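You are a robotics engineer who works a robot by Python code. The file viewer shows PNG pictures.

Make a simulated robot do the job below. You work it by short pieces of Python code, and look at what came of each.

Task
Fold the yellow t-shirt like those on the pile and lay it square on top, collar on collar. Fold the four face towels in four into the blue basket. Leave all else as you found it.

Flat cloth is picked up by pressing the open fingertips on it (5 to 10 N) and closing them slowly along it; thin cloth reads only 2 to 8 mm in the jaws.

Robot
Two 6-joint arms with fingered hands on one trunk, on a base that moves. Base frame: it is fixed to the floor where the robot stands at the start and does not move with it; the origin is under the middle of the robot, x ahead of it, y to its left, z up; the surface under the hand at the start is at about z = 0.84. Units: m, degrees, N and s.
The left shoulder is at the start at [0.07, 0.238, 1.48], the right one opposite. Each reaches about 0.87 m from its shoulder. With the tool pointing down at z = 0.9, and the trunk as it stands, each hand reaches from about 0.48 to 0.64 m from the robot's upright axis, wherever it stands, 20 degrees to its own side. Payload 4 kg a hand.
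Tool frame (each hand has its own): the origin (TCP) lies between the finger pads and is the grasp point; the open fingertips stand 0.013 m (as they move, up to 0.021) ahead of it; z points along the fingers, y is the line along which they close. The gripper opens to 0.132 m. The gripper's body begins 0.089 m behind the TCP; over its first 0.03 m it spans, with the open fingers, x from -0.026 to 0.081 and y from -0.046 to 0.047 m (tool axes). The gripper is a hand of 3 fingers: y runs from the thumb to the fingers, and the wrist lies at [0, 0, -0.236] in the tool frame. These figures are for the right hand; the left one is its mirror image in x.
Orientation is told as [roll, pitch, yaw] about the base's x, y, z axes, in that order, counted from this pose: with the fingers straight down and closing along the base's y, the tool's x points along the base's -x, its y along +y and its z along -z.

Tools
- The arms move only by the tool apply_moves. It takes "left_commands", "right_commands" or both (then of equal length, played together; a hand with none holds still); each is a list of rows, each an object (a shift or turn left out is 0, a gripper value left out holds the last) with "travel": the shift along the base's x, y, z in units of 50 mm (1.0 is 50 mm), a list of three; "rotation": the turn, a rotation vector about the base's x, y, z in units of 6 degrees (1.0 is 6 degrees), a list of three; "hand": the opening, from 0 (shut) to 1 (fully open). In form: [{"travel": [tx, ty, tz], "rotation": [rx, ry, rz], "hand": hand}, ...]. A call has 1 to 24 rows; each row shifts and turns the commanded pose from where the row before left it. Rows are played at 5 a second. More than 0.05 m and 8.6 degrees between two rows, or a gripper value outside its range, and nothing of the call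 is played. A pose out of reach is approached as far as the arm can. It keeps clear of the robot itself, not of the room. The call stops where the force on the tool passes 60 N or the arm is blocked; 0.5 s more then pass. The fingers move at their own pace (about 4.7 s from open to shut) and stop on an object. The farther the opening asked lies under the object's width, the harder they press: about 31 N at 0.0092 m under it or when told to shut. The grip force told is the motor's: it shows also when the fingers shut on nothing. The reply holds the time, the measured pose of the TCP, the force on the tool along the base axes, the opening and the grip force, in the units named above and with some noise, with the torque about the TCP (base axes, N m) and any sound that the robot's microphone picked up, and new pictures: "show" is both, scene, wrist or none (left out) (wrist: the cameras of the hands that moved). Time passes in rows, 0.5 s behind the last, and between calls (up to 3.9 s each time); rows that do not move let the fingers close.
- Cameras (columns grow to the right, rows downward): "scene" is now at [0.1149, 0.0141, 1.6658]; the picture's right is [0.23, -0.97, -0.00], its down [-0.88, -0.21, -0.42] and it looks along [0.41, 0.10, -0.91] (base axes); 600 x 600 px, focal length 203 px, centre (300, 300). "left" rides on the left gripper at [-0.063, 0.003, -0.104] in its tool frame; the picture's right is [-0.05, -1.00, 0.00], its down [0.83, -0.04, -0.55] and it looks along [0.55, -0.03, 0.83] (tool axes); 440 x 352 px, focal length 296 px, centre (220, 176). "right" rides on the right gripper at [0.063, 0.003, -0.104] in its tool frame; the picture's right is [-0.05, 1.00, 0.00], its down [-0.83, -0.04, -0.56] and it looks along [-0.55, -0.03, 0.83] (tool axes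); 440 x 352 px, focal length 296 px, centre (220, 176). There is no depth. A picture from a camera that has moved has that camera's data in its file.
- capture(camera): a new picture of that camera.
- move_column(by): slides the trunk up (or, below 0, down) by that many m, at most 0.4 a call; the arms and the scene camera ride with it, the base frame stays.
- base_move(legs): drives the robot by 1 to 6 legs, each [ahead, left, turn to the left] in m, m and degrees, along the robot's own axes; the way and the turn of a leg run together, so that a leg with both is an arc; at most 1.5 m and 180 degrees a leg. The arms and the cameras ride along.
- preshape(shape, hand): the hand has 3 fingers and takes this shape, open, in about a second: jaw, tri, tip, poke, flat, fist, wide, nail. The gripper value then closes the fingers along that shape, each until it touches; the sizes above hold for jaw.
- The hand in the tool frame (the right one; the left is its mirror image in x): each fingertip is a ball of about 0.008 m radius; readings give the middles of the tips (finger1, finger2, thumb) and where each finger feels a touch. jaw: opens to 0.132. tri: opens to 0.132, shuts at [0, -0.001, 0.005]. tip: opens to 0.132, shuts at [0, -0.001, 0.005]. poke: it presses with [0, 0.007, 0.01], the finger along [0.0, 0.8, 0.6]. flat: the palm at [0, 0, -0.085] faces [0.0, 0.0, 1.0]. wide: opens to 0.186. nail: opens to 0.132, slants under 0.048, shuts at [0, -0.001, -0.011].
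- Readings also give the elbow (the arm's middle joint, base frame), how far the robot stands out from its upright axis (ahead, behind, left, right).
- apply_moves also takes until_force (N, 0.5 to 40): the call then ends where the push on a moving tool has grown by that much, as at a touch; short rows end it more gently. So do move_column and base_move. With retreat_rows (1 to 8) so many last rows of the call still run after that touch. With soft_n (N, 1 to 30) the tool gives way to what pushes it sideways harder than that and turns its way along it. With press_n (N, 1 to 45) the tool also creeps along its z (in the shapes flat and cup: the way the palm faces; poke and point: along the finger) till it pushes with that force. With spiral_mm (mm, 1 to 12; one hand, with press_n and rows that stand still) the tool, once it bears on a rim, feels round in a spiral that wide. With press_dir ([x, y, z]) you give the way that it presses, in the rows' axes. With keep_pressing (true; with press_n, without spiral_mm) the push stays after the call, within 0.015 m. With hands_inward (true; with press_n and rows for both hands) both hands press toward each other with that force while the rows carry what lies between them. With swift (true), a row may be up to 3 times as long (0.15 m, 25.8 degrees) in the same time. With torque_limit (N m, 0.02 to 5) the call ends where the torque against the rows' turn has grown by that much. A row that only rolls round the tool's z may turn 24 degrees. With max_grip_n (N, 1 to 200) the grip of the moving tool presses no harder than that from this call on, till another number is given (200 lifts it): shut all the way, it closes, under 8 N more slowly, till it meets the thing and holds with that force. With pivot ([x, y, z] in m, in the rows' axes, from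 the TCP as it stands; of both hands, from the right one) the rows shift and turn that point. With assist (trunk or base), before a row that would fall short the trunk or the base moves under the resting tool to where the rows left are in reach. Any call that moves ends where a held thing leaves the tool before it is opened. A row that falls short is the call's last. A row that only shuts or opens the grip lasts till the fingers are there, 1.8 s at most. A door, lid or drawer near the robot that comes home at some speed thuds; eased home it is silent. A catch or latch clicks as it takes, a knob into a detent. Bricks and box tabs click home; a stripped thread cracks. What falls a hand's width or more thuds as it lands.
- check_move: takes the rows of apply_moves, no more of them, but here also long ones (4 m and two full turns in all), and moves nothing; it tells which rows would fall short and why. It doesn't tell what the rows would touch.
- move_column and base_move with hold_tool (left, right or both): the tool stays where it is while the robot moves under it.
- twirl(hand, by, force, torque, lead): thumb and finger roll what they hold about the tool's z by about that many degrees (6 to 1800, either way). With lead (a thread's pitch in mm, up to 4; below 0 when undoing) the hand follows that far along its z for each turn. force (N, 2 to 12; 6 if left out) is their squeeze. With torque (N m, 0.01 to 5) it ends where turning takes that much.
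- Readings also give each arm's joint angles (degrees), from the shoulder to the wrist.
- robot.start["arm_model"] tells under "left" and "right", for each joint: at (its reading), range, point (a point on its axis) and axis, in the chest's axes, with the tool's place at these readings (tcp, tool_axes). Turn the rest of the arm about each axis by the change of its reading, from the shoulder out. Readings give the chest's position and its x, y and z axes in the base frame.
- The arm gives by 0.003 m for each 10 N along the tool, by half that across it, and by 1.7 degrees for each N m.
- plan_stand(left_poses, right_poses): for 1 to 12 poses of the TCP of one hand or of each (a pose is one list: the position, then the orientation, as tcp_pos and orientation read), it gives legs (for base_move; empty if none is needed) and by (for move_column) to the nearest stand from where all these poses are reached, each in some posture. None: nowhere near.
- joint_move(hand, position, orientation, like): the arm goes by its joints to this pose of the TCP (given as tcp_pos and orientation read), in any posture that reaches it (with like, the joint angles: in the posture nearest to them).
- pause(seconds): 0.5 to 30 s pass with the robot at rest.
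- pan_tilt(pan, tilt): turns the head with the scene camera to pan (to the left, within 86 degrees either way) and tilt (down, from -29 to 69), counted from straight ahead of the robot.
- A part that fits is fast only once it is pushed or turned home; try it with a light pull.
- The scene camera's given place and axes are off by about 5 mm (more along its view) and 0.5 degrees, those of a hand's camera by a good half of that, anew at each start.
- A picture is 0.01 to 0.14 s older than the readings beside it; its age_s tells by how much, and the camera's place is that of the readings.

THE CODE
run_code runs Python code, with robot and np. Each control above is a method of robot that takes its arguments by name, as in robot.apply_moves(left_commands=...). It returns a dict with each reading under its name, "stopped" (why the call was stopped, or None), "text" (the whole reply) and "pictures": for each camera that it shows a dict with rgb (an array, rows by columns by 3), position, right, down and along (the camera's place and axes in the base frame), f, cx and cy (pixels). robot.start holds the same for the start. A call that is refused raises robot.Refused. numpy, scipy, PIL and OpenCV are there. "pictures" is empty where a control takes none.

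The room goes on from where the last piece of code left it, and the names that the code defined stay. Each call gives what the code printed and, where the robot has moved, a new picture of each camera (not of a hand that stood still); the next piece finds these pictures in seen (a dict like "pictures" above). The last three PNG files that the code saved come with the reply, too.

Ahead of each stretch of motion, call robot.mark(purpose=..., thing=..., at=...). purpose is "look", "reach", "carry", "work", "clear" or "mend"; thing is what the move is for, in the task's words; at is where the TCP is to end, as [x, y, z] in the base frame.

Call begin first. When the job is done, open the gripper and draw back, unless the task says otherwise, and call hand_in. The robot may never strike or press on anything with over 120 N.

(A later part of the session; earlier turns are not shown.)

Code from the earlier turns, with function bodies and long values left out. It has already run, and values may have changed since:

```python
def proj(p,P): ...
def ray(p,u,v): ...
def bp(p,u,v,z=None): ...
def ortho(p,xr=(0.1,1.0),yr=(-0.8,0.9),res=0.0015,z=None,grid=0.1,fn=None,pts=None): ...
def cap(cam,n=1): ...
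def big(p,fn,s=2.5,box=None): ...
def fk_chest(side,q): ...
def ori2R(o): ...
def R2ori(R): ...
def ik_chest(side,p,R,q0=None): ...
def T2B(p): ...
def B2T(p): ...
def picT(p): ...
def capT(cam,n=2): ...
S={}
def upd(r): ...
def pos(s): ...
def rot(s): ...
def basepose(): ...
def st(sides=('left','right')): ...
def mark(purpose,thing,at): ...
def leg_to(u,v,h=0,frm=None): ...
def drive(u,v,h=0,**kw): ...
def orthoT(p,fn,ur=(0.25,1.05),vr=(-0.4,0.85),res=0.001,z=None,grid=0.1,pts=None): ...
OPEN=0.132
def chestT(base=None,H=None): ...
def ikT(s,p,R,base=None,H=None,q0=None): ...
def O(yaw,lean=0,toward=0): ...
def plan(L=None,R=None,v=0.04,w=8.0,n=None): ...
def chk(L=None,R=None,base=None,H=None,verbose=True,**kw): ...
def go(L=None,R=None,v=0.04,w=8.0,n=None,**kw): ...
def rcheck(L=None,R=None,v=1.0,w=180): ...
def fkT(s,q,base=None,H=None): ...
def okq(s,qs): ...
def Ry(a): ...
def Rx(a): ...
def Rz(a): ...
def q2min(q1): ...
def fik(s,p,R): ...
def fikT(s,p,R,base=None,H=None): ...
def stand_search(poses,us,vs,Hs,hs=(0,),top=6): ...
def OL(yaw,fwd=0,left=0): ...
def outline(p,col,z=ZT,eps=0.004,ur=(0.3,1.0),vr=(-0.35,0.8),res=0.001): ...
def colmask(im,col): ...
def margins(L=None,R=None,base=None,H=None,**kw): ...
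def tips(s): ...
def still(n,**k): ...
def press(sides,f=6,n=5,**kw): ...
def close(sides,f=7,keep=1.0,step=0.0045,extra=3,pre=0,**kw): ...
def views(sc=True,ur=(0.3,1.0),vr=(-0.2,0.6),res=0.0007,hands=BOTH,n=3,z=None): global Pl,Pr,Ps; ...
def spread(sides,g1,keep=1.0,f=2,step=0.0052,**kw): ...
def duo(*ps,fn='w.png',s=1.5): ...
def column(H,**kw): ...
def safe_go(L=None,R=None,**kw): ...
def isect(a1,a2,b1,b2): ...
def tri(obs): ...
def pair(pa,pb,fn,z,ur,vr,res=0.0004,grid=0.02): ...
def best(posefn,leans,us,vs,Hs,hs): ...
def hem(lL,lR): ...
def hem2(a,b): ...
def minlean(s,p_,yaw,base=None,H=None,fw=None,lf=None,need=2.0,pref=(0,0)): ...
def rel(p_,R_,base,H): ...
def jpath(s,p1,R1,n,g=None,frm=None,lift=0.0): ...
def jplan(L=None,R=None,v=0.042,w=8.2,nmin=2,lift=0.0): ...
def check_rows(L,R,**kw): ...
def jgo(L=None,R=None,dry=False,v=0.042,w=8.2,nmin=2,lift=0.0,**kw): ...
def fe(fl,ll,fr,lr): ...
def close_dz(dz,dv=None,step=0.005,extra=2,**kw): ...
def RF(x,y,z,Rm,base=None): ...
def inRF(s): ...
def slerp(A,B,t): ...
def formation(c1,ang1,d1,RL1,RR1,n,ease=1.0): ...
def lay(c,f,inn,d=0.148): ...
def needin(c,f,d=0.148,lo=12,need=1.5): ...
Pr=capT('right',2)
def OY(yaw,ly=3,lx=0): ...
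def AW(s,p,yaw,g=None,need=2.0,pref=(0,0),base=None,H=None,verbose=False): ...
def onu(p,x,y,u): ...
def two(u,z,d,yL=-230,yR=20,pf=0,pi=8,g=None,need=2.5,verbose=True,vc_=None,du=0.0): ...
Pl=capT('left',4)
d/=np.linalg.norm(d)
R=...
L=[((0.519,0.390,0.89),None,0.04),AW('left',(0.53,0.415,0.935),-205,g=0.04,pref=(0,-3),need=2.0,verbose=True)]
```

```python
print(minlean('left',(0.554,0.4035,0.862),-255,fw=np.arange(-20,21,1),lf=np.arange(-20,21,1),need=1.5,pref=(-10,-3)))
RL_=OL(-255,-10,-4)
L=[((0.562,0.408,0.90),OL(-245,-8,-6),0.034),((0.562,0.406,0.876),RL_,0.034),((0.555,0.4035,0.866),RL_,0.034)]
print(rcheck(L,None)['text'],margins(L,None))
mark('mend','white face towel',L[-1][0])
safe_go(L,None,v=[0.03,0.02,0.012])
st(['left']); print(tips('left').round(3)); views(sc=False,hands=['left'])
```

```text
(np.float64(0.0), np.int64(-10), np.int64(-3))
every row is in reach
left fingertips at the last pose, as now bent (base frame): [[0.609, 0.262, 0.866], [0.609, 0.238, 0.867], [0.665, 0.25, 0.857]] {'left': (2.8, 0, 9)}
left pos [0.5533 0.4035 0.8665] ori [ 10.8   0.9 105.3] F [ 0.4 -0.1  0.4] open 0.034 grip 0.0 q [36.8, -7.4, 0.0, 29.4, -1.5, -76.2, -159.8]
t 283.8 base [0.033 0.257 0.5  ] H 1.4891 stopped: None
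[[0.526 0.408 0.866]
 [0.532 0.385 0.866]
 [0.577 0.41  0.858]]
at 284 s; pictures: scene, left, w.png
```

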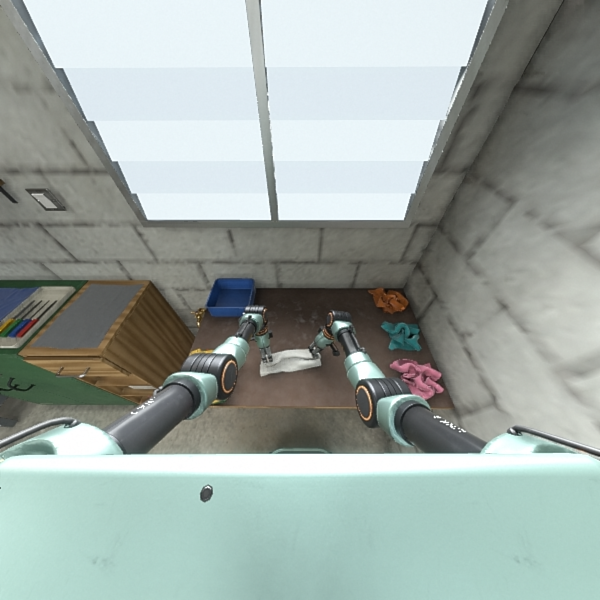

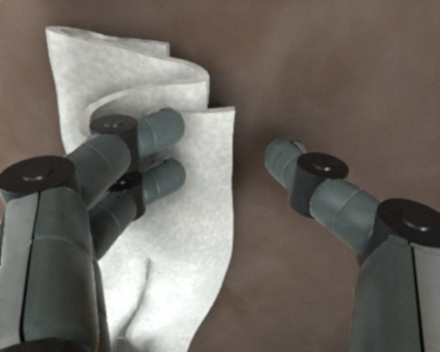

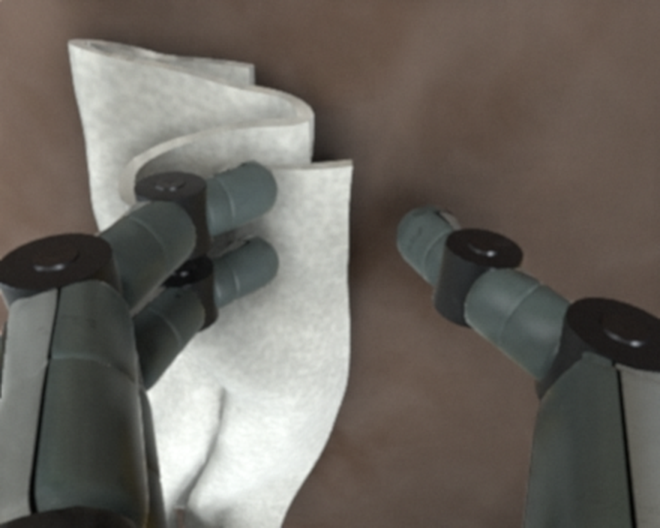

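```python
press(['left'],4,4)
st(['left']); print(tips('left').round(3))
close(['left'],4,keep=0.5,extra=3)
st(['left']); print(tips('left').round(3)); views(sc=False,hands=['left'])
```

```text
left pos [0.5534 0.4025 0.863 ] ori [ 10.8   0.9 105.2] F [ 0.1 -0.1  1.9] open 0.0331 grip 0.1 q [38.1, -7.4, 0.0, 26.4, -1.3, -74.5, -159.7]
t 284.8 base [0.033 0.257 0.6  ] H 1.4891 stopped: None
[[0.526 0.407 0.862]
 [0.532 0.384 0.862]
 [0.577 0.409 0.854]]
left pos [0.546  0.4008 0.8591] ori [ 10.8   0.9 105.3] F [2.7 0.7 3.7] open 0.0046 grip 31.4 q [35.3, -7.6, 0.0, 30.6, -1.8, -75.8, -159.6]
t 289.4 base [0.033 0.257 0.5  ] H 1.4891 stopped: None
[[0.538 0.411 0.857]
 [0.544 0.387 0.858]
 [0.551 0.402 0.857]]
at 289 s; pictures: scene, left, w.png
```

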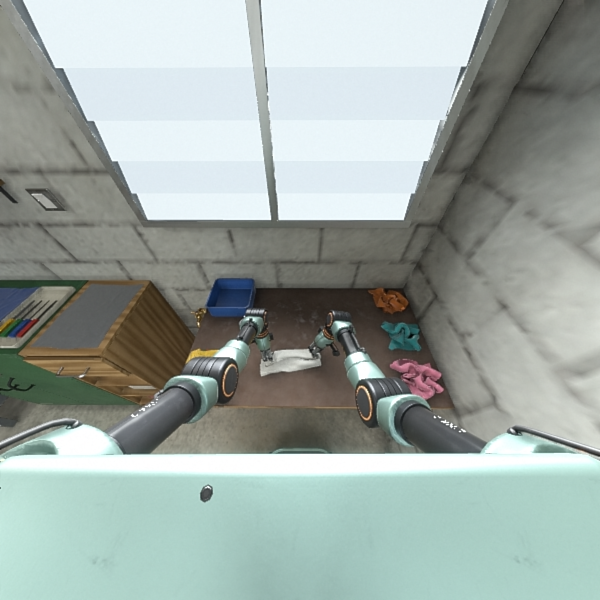

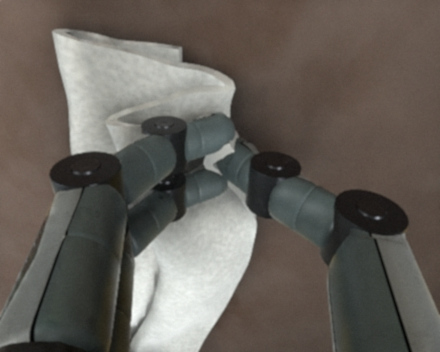

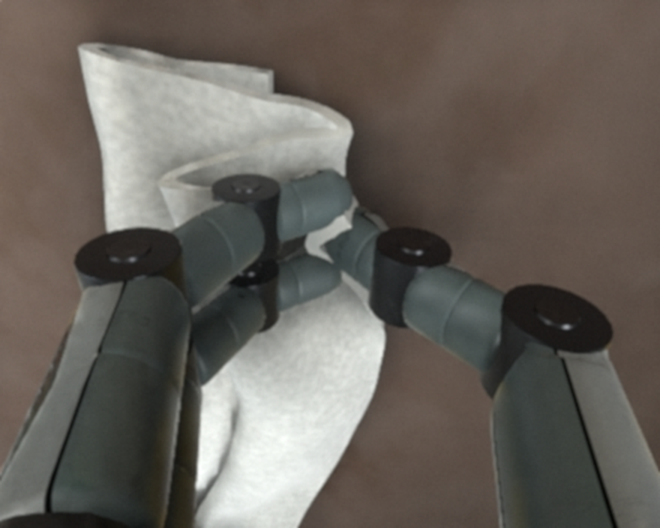

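```python
vc=0.275
W1=(AW('left',(0.555,0.398,0.90),-255,pref=(-6,-6),verbose=True),AW('right',(0.565,0.185,0.905),28,pref=(0,16),verbose=True))
W2=(AW('left',(0.59,0.39,0.99),-255,pref=(0,-10),verbose=True),AW('right',(0.595,0.172,0.99),22,pref=(4,16),verbose=True))
L=[W1[0],W2[0]]; R=[W1[1],W2[1]]
mark('mend','white face towel',(0.65,0.16,1.125))
safe_go(L,R,v=[0.02,0.03])
st(); views(ur=(0.4,0.8),vr=(0.08,0.5),res=0.0005)
```

```text
left [0.555 0.398 0.9  ] -255 -6 -6
right [0.565 0.185 0.905] 28 -4 18
left [0.59 0.39 0.99] -255 0 -10
right [0.595 0.172 0.99 ] 22 0 18
left pos [0.5881 0.3896 0.9891] ori [  2.7   9.6 105. ] F [0.3 0.2 0. ] open 0.0039 grip 31.3 q [26.1, -8.3, 0.0, 70.1, 2.5, -95.8, -161.7]
right pos [0.5948 0.1724 0.9911] ori [16.9 -6.5 21.2] F [-0.1  0.2  0.4] open 0.009 grip 31.2 q [27.4, -9.5, 0.0, 66.7, 9.6, -93.0, -107.0]
t 291.3 base [0.033 0.257 0.5  ] H 1.4891 stopped: None
at 292 s; pictures: scene, right, left, o0.png, w.png
```

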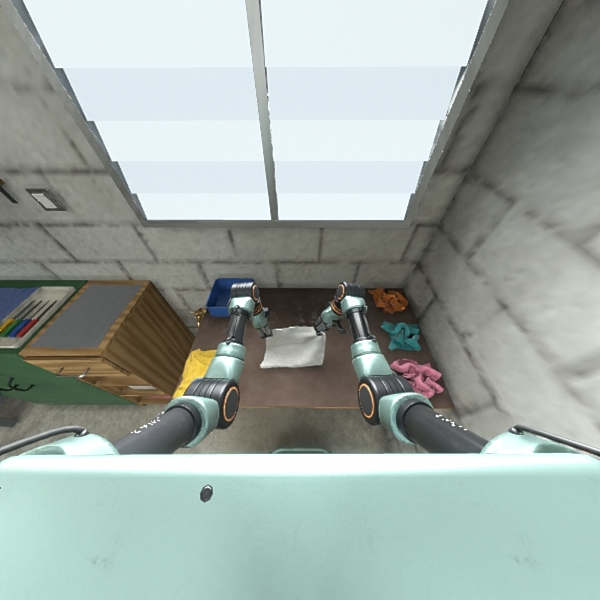

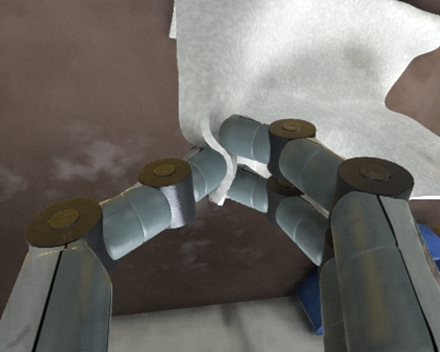

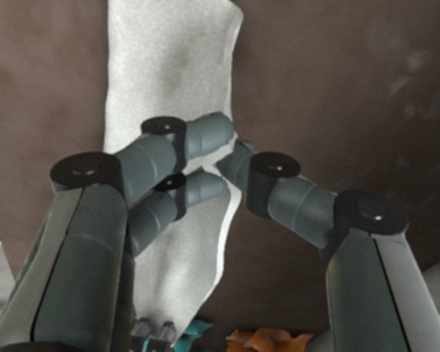

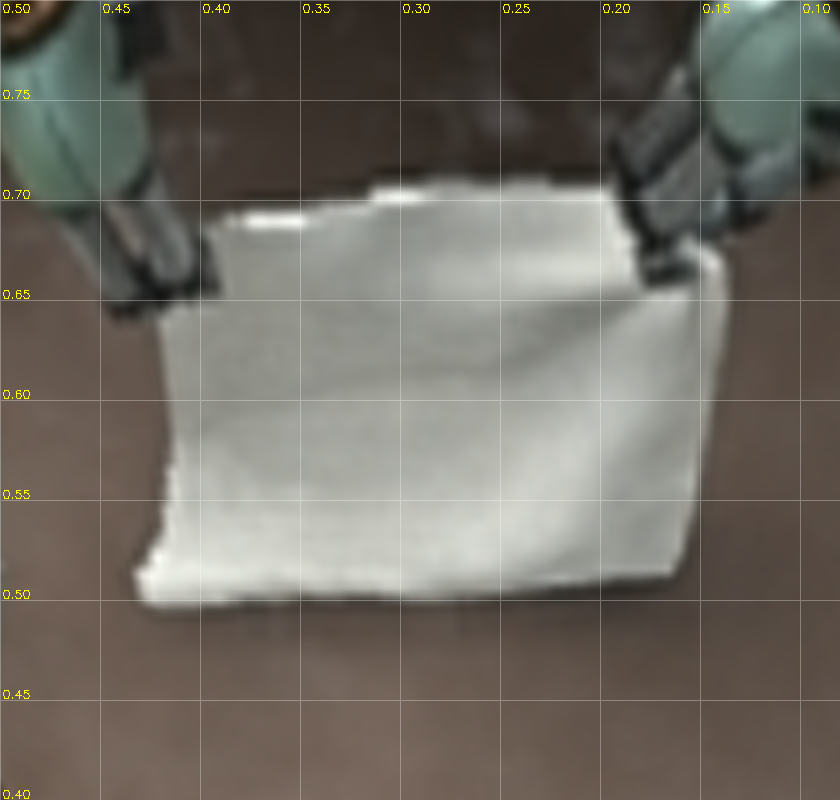

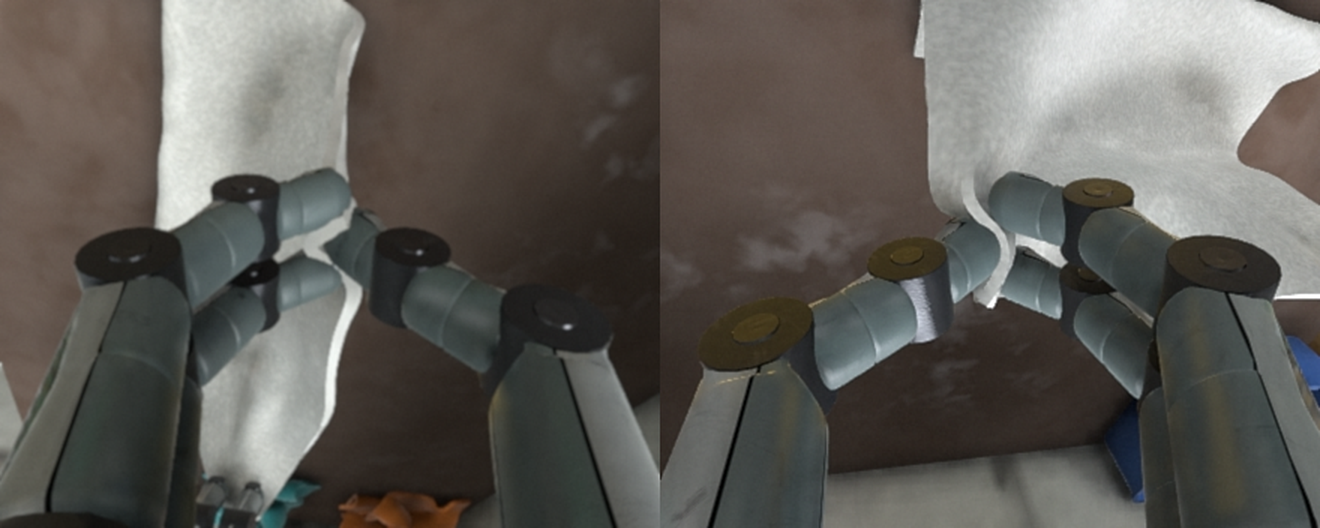

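```python
vc=0.265; d=0.110
W=[two(0.615,1.08,d,-255,15,pf=6,pi=12,vc_=0.272),two(0.655,1.125,d,-255,12,pf=10,pi=12),two(0.635,1.098,d,-255,12,pf=8,pi=14),two(0.59,1.065,d,-255,12,pf=6,pi=16),two(0.53,1.005,d,-255,12,pf=4,pi=18),two(0.468,0.94,d,-255,12,pf=4,pi=20)]
L=[w[0] for w in W]; R=[w[1] for w in W]
print(rcheck(L,R)['text'],margins(L,R))
mark('work','white face towel',R[-1][0])
safe_go(L[:2],R[:2],v=0.03)
st(); Ps=capT('scene',2); big(Ps,'a.png',6,box=(230,260,370,380))
for u in (0.63,0.65,0.67): print(u)
views(sc=False)
```

```text
left [0.615 0.382 1.08 ] -255 6 -12
right [0.615 0.162 1.08 ] 15 2 16
left [0.655 0.375 1.125] -255 10 -12
right [0.655 0.155 1.125] 12 10 12
left [0.635 0.375 1.098] -255 8 -14
right [0.635 0.155 1.098] 12 8 14
left [0.59  0.375 1.065] -255 4 -16
right [0.59  0.155 1.065] 12 2 18
left [0.53  0.375 1.005] -255 4 -20
right [0.53  0.155 1.005] 12 4 24
left [0.468 0.375 0.94 ] -255 4 -22
right [0.468 0.155 0.94 ] 12 2 24
every row is in reach
left fingertips at the last pose, as now bent (base frame): [[0.544, 0.254, 0.932], [0.544, 0.232, 0.942], [0.553, 0.244, 0.938]]
right fingertips at the last pose, as now bent (base frame): [[0.481, 0.042, 0.938], [0.504, 0.04, 0.942], [0.492, 0.027, 0.938]] {'left': (1.7, 8, 14), 'right': (1.6, 8, 14)}
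left pos [0.656  0.3757 1.1236] ori [ -6.6  14.3 104.4] F [ 0.3 -0.1  0.1] open 0.0039 grip 31.2 q [35.9, -10.0, 0.0, 78.2, 3.2, -103.1, -159.0]
right pos [0.655  0.1548 1.1243] ori [  9.7 -12.2  11. ] F [-0.8  0.1  0.5] open 0.0087 grip 30.4 q [35.5, -11.9, 0.0, 78.5, 1.0, -103.0, -95.4]
t 294.8 base [0.033 0.257 0.5  ] H 1.4891 stopped: None
0.63
0.65
0.67
at 298 s; pictures: scene, right, left, a.png, w.png
```

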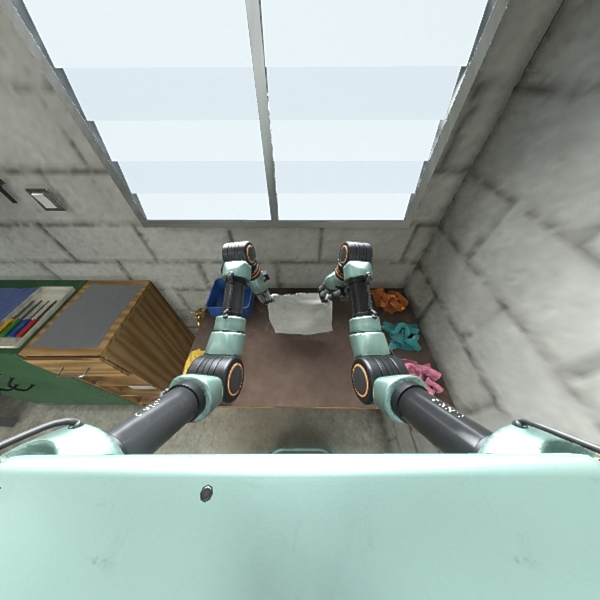

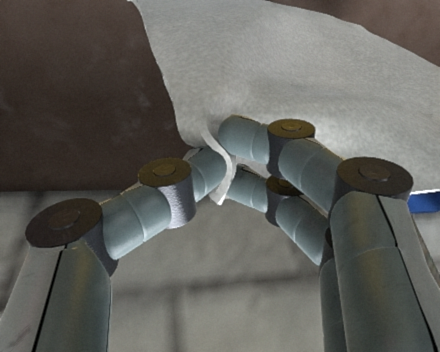

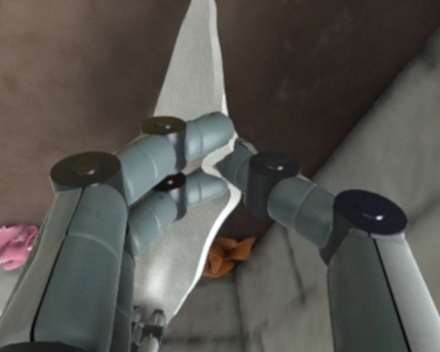

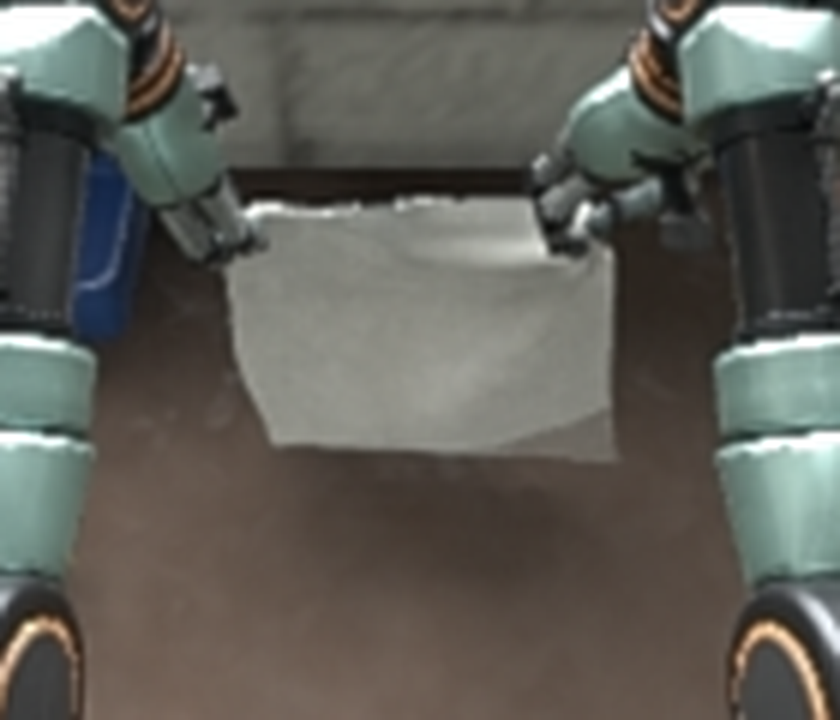

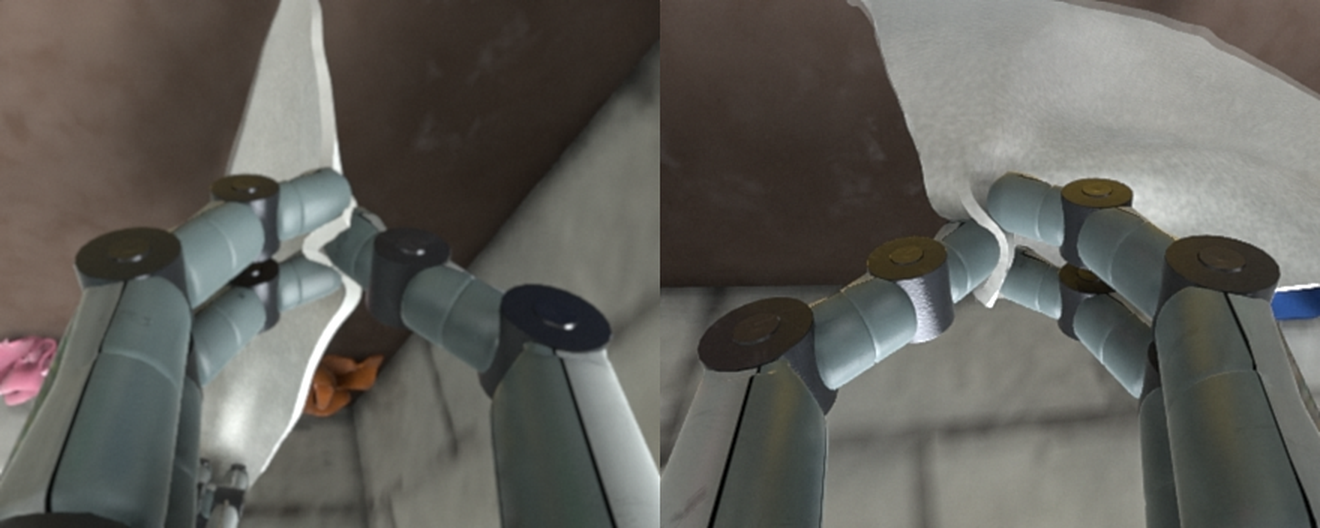

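```python
safe_go(L[2:],R[2:],v=0.025)
st(); views(ur=(0.38,0.75),vr=(0.05,0.47),res=0.0005)
pair(Pl,Pr,'p.png',0.843,(0.42,0.68),(0.08,0.44),0.0005)
```

```text
left pos [0.4678 0.3747 0.9407] ori [  1.8  22.4 105.2] F [0.6 0.2 0.2] open 0.0039 grip 30.9 q [0.2, -5.6, 0.0, 93.4, 16.5, -89.4, -165.3]
right pos [0.4674 0.1548 0.9407] ori [23.  -6.9 10.4] F [-0.3 -0.1  0.6] open 0.0087 grip 30.8 q [1.0, -6.5, 0.0, 91.9, 17.4, -90.3, -101.0]
t 302.0 base [0.033 0.257 0.5  ] H 1.4891 stopped: None
at 302 s; pictures: scene, right, left, o0.png, w.png, p.png
```

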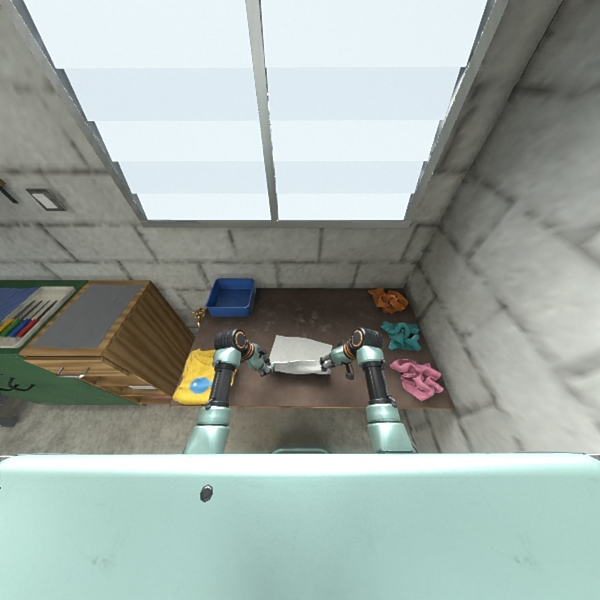

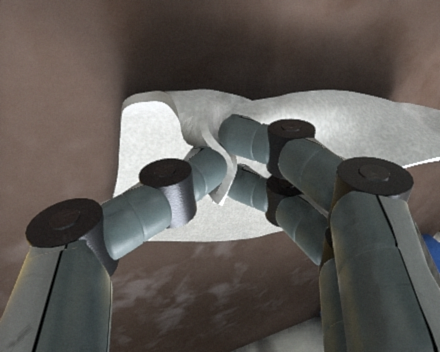

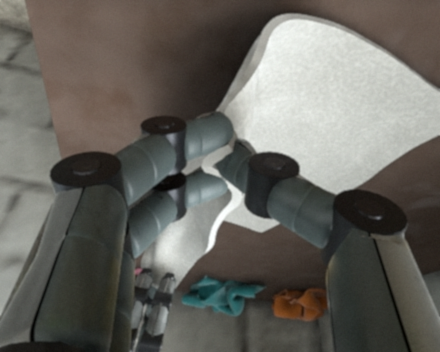

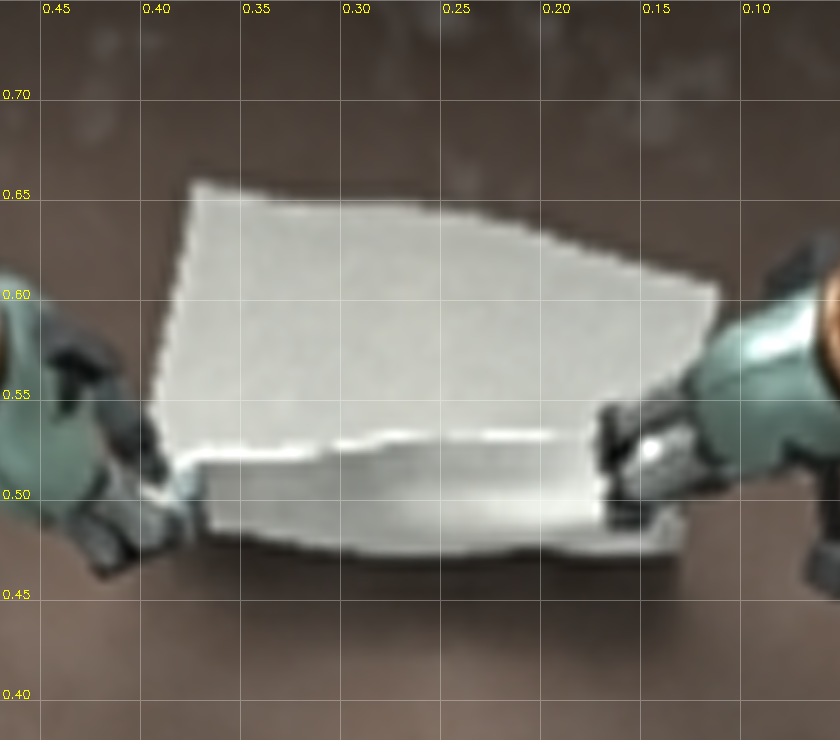

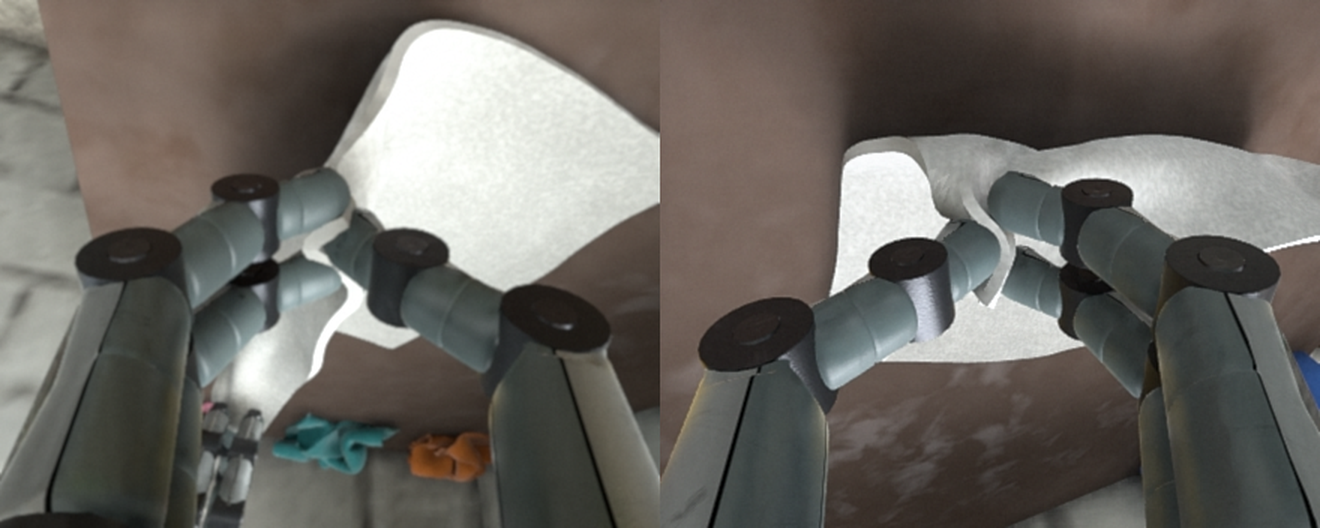

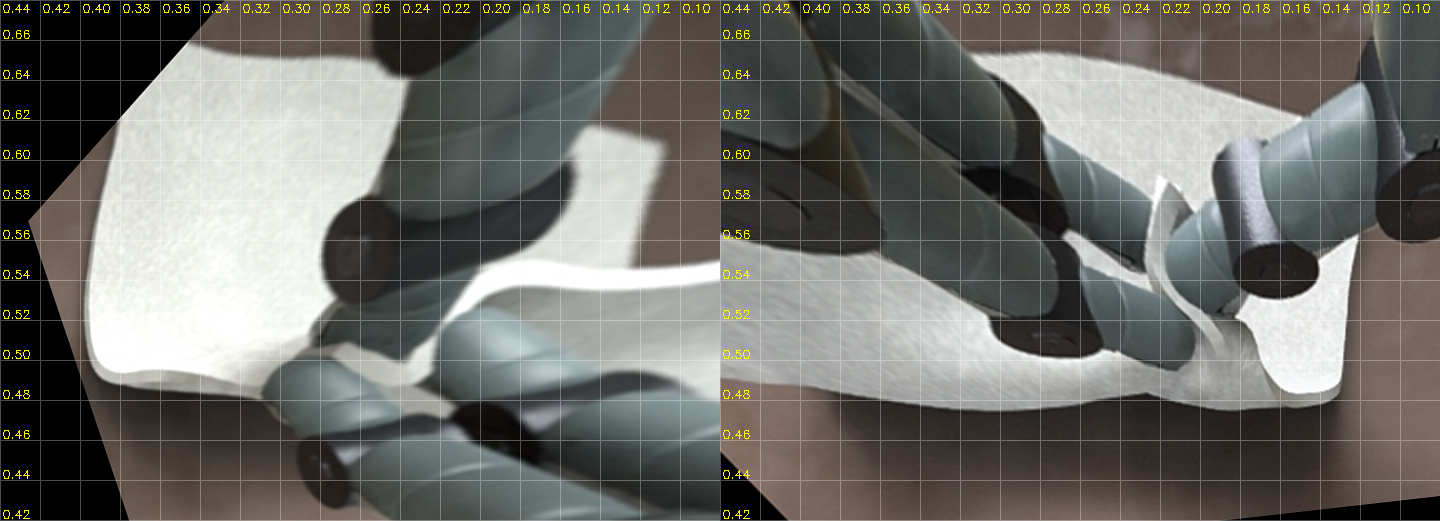

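```python
mark('work','white face towel',(0.589,0.134,0.868))
L=[AW('left',(0.485,0.374,0.935),-255,pref=(0,-20),need=2.0,verbose=True)]
R=[AW('right',(0.458,0.155,0.922),12,pref=(6,22),need=2.0,verbose=True)]
safe_go(L,R,v=0.02)
drive(0.11,0.247,0)
st()
L=[AW('left',(0.61,0.36,0.91),-258,pref=(-10,-8),need=2.0,verbose=True),AW('left',(0.647,0.355,0.875),-260,pref=(-12,-6),need=2.0,verbose=True)]
R=[AW('right',(0.565,0.140,0.902),10,pref=(6,20),need=2.0,verbose=True),AW('right',(0.588,0.135,0.875),8,pref=(2,18),need=2.0,verbose=True)]
print(rcheck(L,R)['text'],margins(L,R))
safe_go(L,R,v=0.02)
st(); views(ur=(0.42,0.72),vr=(0.05,0.47),res=0.0005)
pair(Pl,Pr,'p.png',0.846,(0.45,0.70),(0.08,0.44),0.0005)
```

```text
left [0.485 0.374 0.935] -255 0 -20
right [0.458 0.155 0.922] 12 6 24
left pos [0.5657 0.3589 0.9347] ori [  5.5  19.1 105.1] F [-0.3  0.7  0.3] open 0.0039 grip 30.5 q [6.4, -6.4, 0.0, 85.9, 13.6, -92.1, -164.3]
right pos [0.5363 0.1395 0.9216] ori [ 22.4 -10.5   9.4] F [-0.2  0.7  0.8] open 0.0085 grip 30.7 q [-3.2, -6.7, 0.0, 92.9, 17.3, -83.8, -103.5]
t 304.9 base [ 0.112  0.244 -0.3  ] H 1.4891 stopped: None
left [0.61 0.36 0.91] -258 -12 -8
left [0.647 0.355 0.875] -260 -8 -6
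right [0.565 0.14  0.902] 10 6 22
right [0.588 0.135 0.875] 8 2 18
every row is in reach
left fingertips at the last pose, as now bent (base frame): [[0.71, 0.193, 0.872], [0.709, 0.169, 0.875], [0.719, 0.18, 0.874]]
right fingertips at the last pose, as now bent (base frame): [[0.592, -0.006, 0.874], [0.616, -0.009, 0.876], [0.602, -0.022, 0.875]] {'left': (0.7, 1, 5), 'right': (2.2, 4, 5)}
left pos [0.6468 0.3553 0.8753] ori [  9.    4.8 100.3] F [ 0.2 -0.1  0.4] open 0.0035 grip 30.4 q [39.0, -9.3, 0.0, 27.0, 0.0, -73.5, -163.5]
right pos [0.5877 0.135  0.8759] ori [17.8 -4.5  7.3] F [-0.2  0.4  0.7] open 0.0085 grip 30.9 q [11.3, -7.0, 0.0, 69.1, 11.6, -78.1, -99.2]
t 308.4 base [ 0.112  0.244 -0.3  ] H 1.4891 stopped: None
at 308 s; pictures: scene, right, left, o0.png, w.png, p.png
```

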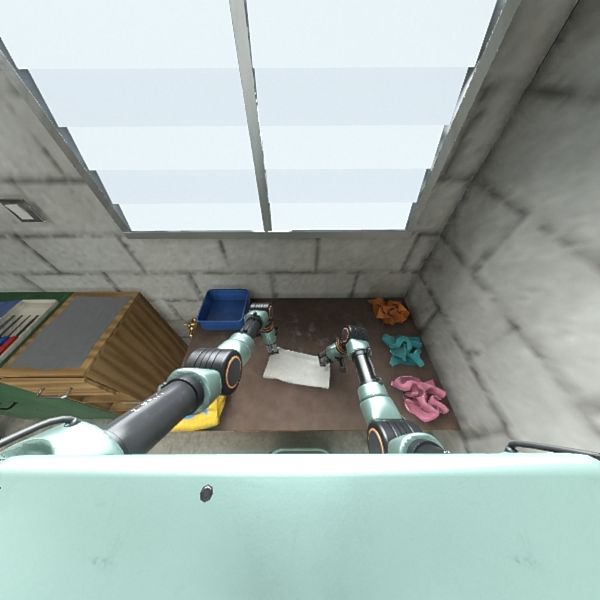

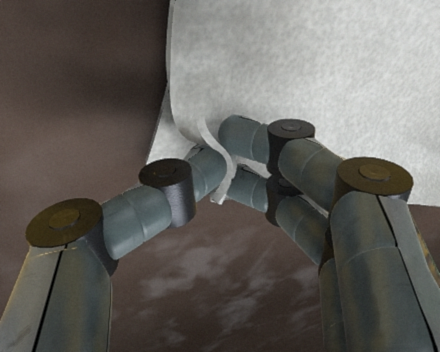

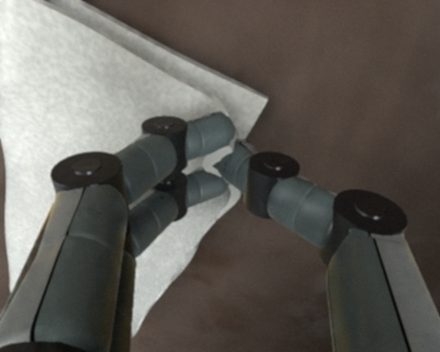

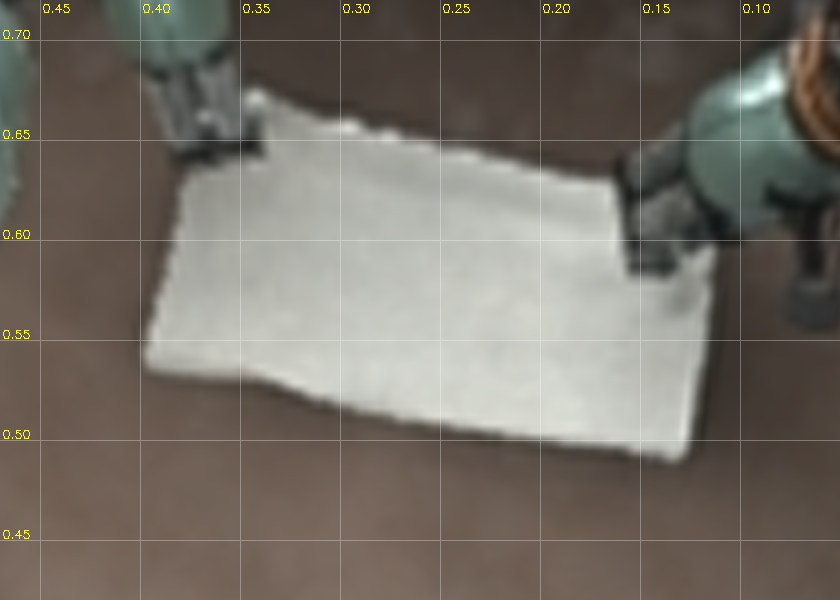

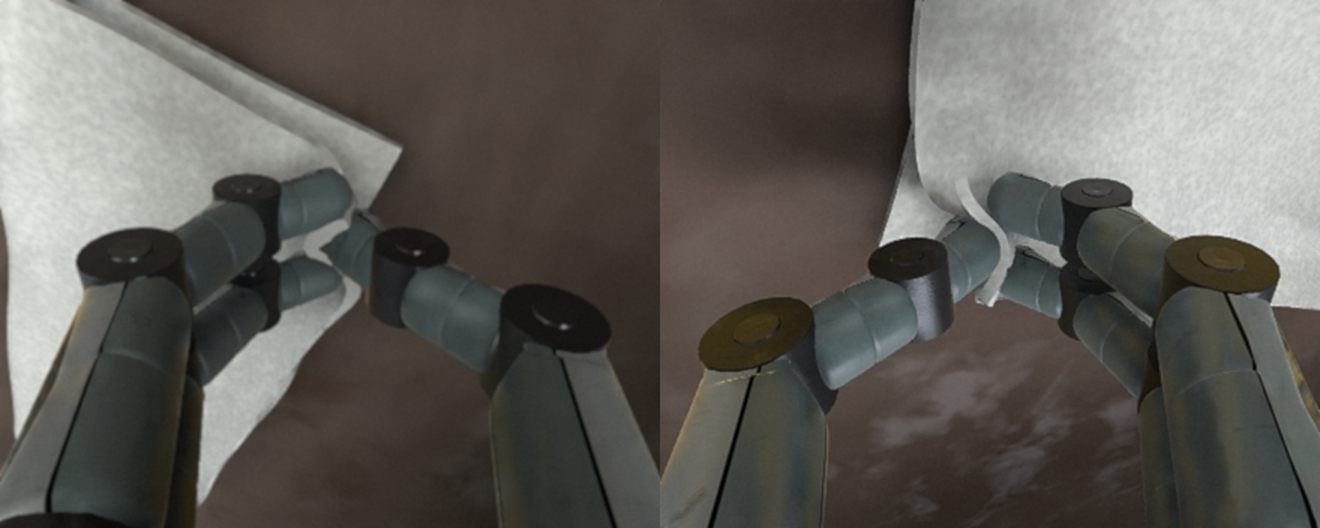

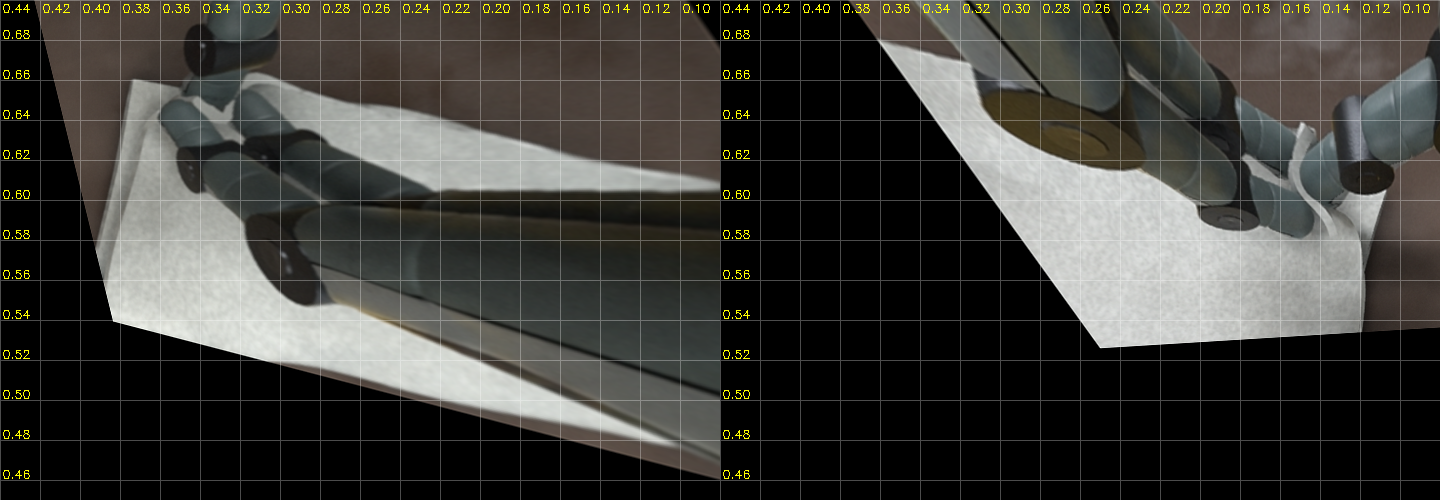

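```python
mark('clear','white face towel',(0.585,0.12,0.93))
go([((0.651,0.357,0.864),None,None)],[((0.588,0.135,0.866),None,None)],v=0.012)
go([((0.654,0.358,0.867),None,0.024)],[((0.587,0.128,0.869),None,0.028)],n=4)
L=[((0.654,0.36,0.885),None,0.03),AW('left',(0.62,0.40,0.94),-215,g=0.036,pref=(0,-3),verbose=True)]
R=[((0.587,0.125,0.887),None,0.032),AW('right',(0.575,0.10,0.94),0,g=0.036,pref=(0,6),verbose=True)]
safe_go(L,R,v=[0.02,0.035])
st(); views(ur=(0.42,0.72),vr=(0.05,0.47),res=0.0005)
pair(Pl,Pr,'p.png',0.848,(0.45,0.70),(0.08,0.44),0.0005)
```

```text
left [0.62 0.4  0.94] -215 -2 -6
right [0.575 0.1   0.94 ] 0 0 12
left pos [0.6196 0.4    0.9403] ori [  6.2   1.9 144.9] F [0.3 0.2 0.6] open 0.0345 grip 0.1 q [18.4, -7.2, 0.0, 73.1, -0.6, -93.2, -122.6]
right pos [0.5747 0.1001 0.9402] ori [11.8  0.  -0.1] F [-0.2 -0.1  0.5] open 0.0359 grip 0.1 q [8.5, -7.1, 0.0, 85.6, 4.9, -93.9, -88.9]
t 313.7 base [ 0.112  0.244 -0.3  ] H 1.4898 stopped: None
at 314 s; pictures: scene, right, left, o0.png, w.png, p.png
```

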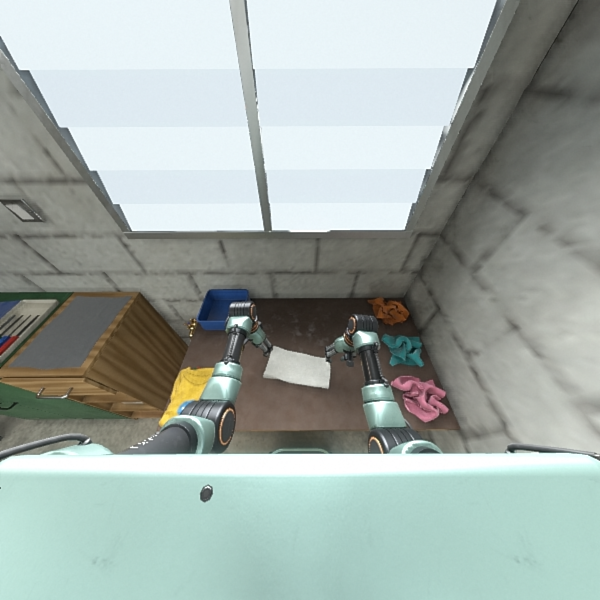

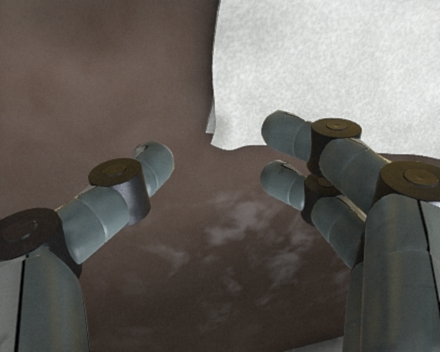

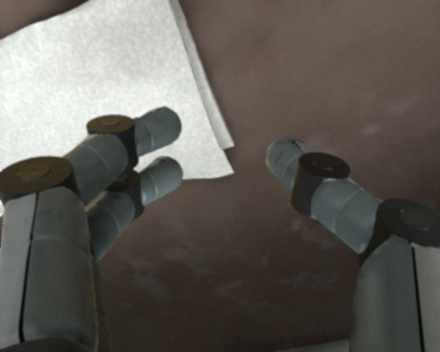

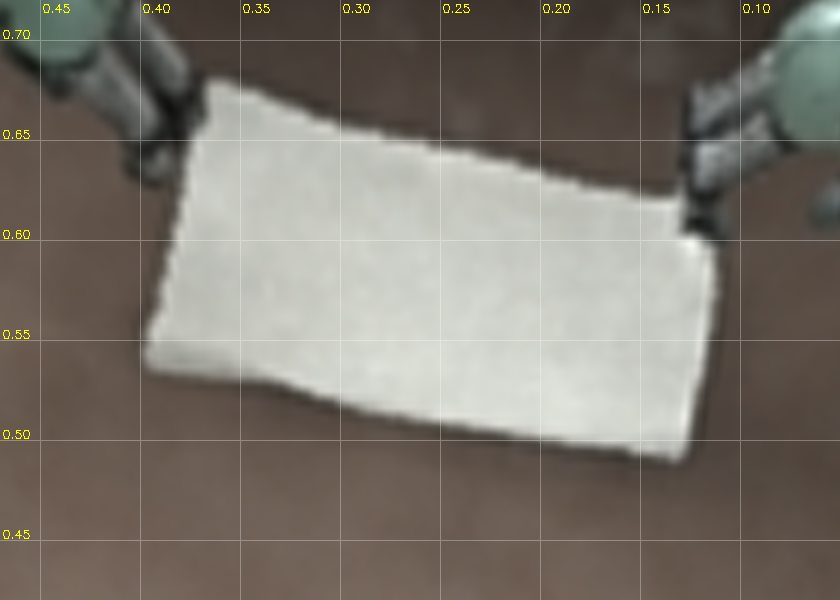

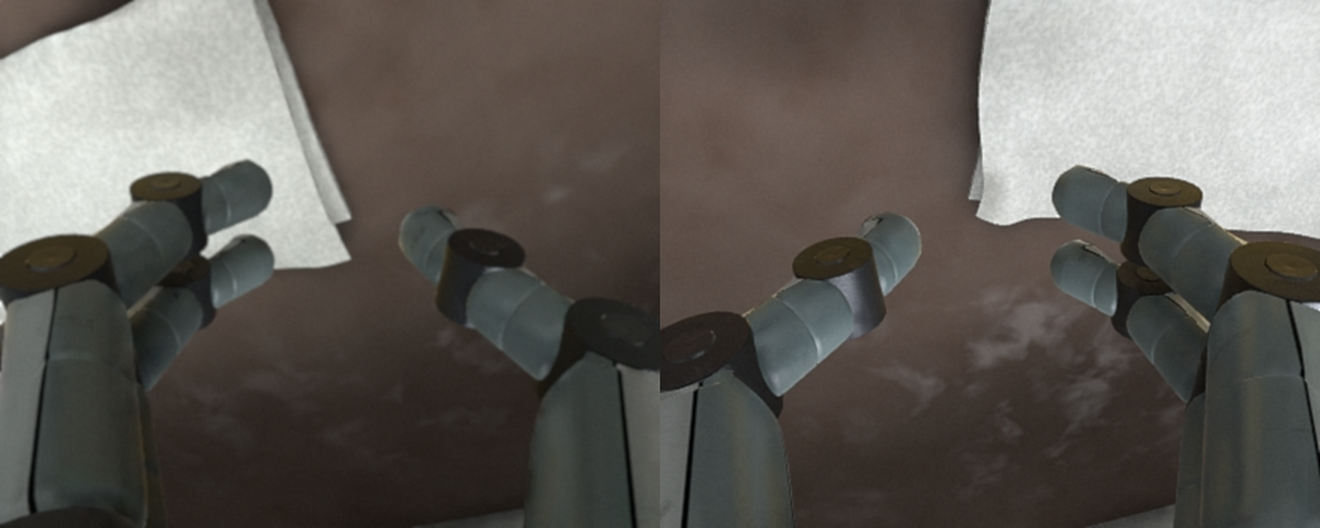

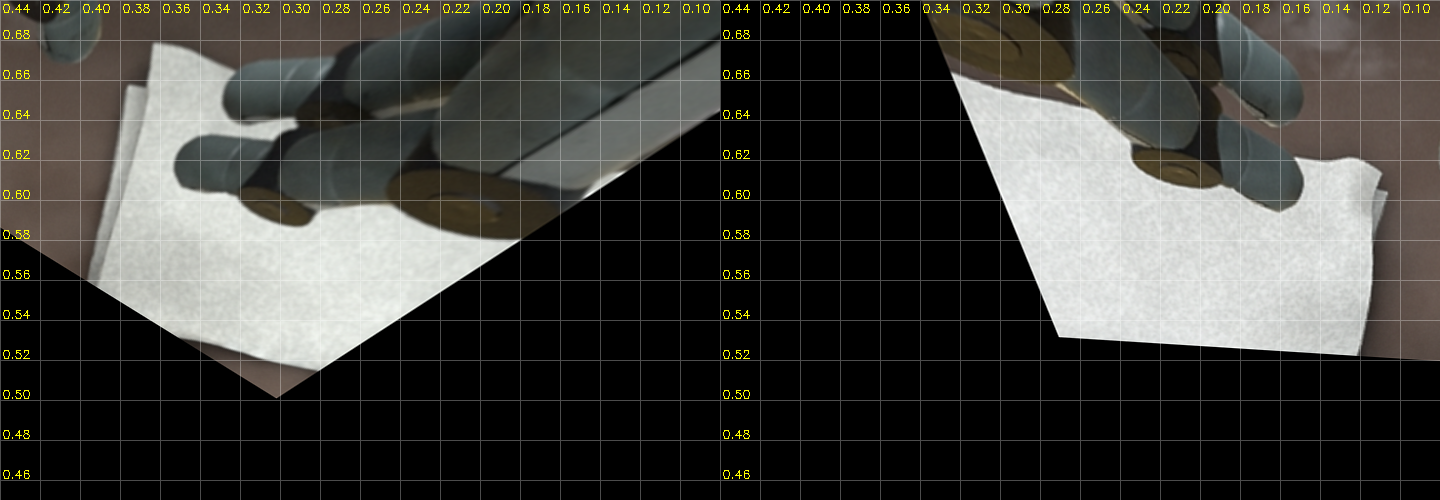

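```python
def close_rot(s,f=8,keep=1.0,dl=5.0,step=0.004,extra=3,end=0.010,**kw):
    "close while leaning a further dl degrees toward the finger side, so that the thumb stays on the table"
    g=S[s+'_opening']; n=int(np.ceil(g/step)); y=rot(s)[:,1].copy(); y[2]=0; y/=np.linalg.norm(y)
    ax=np.array([y[1],-y[0],0]); m=int(np.ceil((g-end)/step)); rows=[]
    for i in range(n):
        on=1.0 if i<m else 0.0
        rows.append({'travel':(T2B(y*keep*(g-end)/2/m*on)/0.05).tolist(),'rotation':(T2B(ax)*dl/m*on/6).tolist(),'hand':float(max(0,g*(1-(i+1)/n))/OPEN)})
    if f: kw['press_n']=f
    return upd(robot.apply_moves(**{s+'_commands':rows+still(extra,hand=0.0)},**kw))
e=np.array([0.598,0.388]); yaw=-190; yd=np.array([np.cos(np.radians(yaw+90)),np.sin(np.radians(yaw+90))])
g=0.031; tc=e-yd*0.012+yd*(g+0.016)/2
print(tc)
RL_=OY(yaw,10.5)
L=[((*tc,0.895),OY(-196,9),g),((*tc,0.861),RL_,g)]
R=[AW('right',(0.56,0.085,0.975),0,pref=(6,10),verbose=True),AW('right',(0.55,0.07,1.0),0,pref=(10,10),verbose=True)]
print(rcheck(L,R)['text'],margins(L,R))
mark('reach','white face towel',(*tc,0.855))
safe_go(L,R,v=[0.03,0.02])
press(['left'],8,5)
st(['left']); print(tips('left').round(4)); print([k for k in S if 'touch' in k], S.get('left_touch')); views(sc=False,hands=['left'])
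```

```text
[0.59600305 0.37667471]
right [0.56  0.085 0.975] 0 6 12
right [0.55 0.07 1.  ] 0 10 10
every row is in reach
left fingertips at the last pose, as now bent (base frame): [[0.65, 0.195, 0.86], [0.672, 0.185, 0.861], [0.682, 0.238, 0.852]]
right fingertips at the last pose, as now bent (base frame): [[0.545, -0.043, 0.998], [0.568, -0.049, 1.002], [0.544, -0.097, 0.992]] {'left': (0.9, 2, 4), 'right': (2.4, 0, 4)}
left pos [0.5957 0.3767 0.8583] ori [1.030e+01 1.000e-01 1.704e+02] F [-1.2  1.2  7.8] open 0.0311 grip 0.1 q [17.0, -7.0, 0.0, 59.2, 3.6, -77.4, -98.1]
t 316.4 base [ 0.112  0.244 -0.3  ] H 1.4898 stopped: None
[[0.5801 0.3544 0.857 ]
 [0.6031 0.3501 0.8579]
 [0.6002 0.3991 0.8498]]
['right_touch', 'left_touch'] [None, None, [-0.0012, -0.0252, 0.0144]]
at 316 s; pictures: scene, right, left, w.png
```

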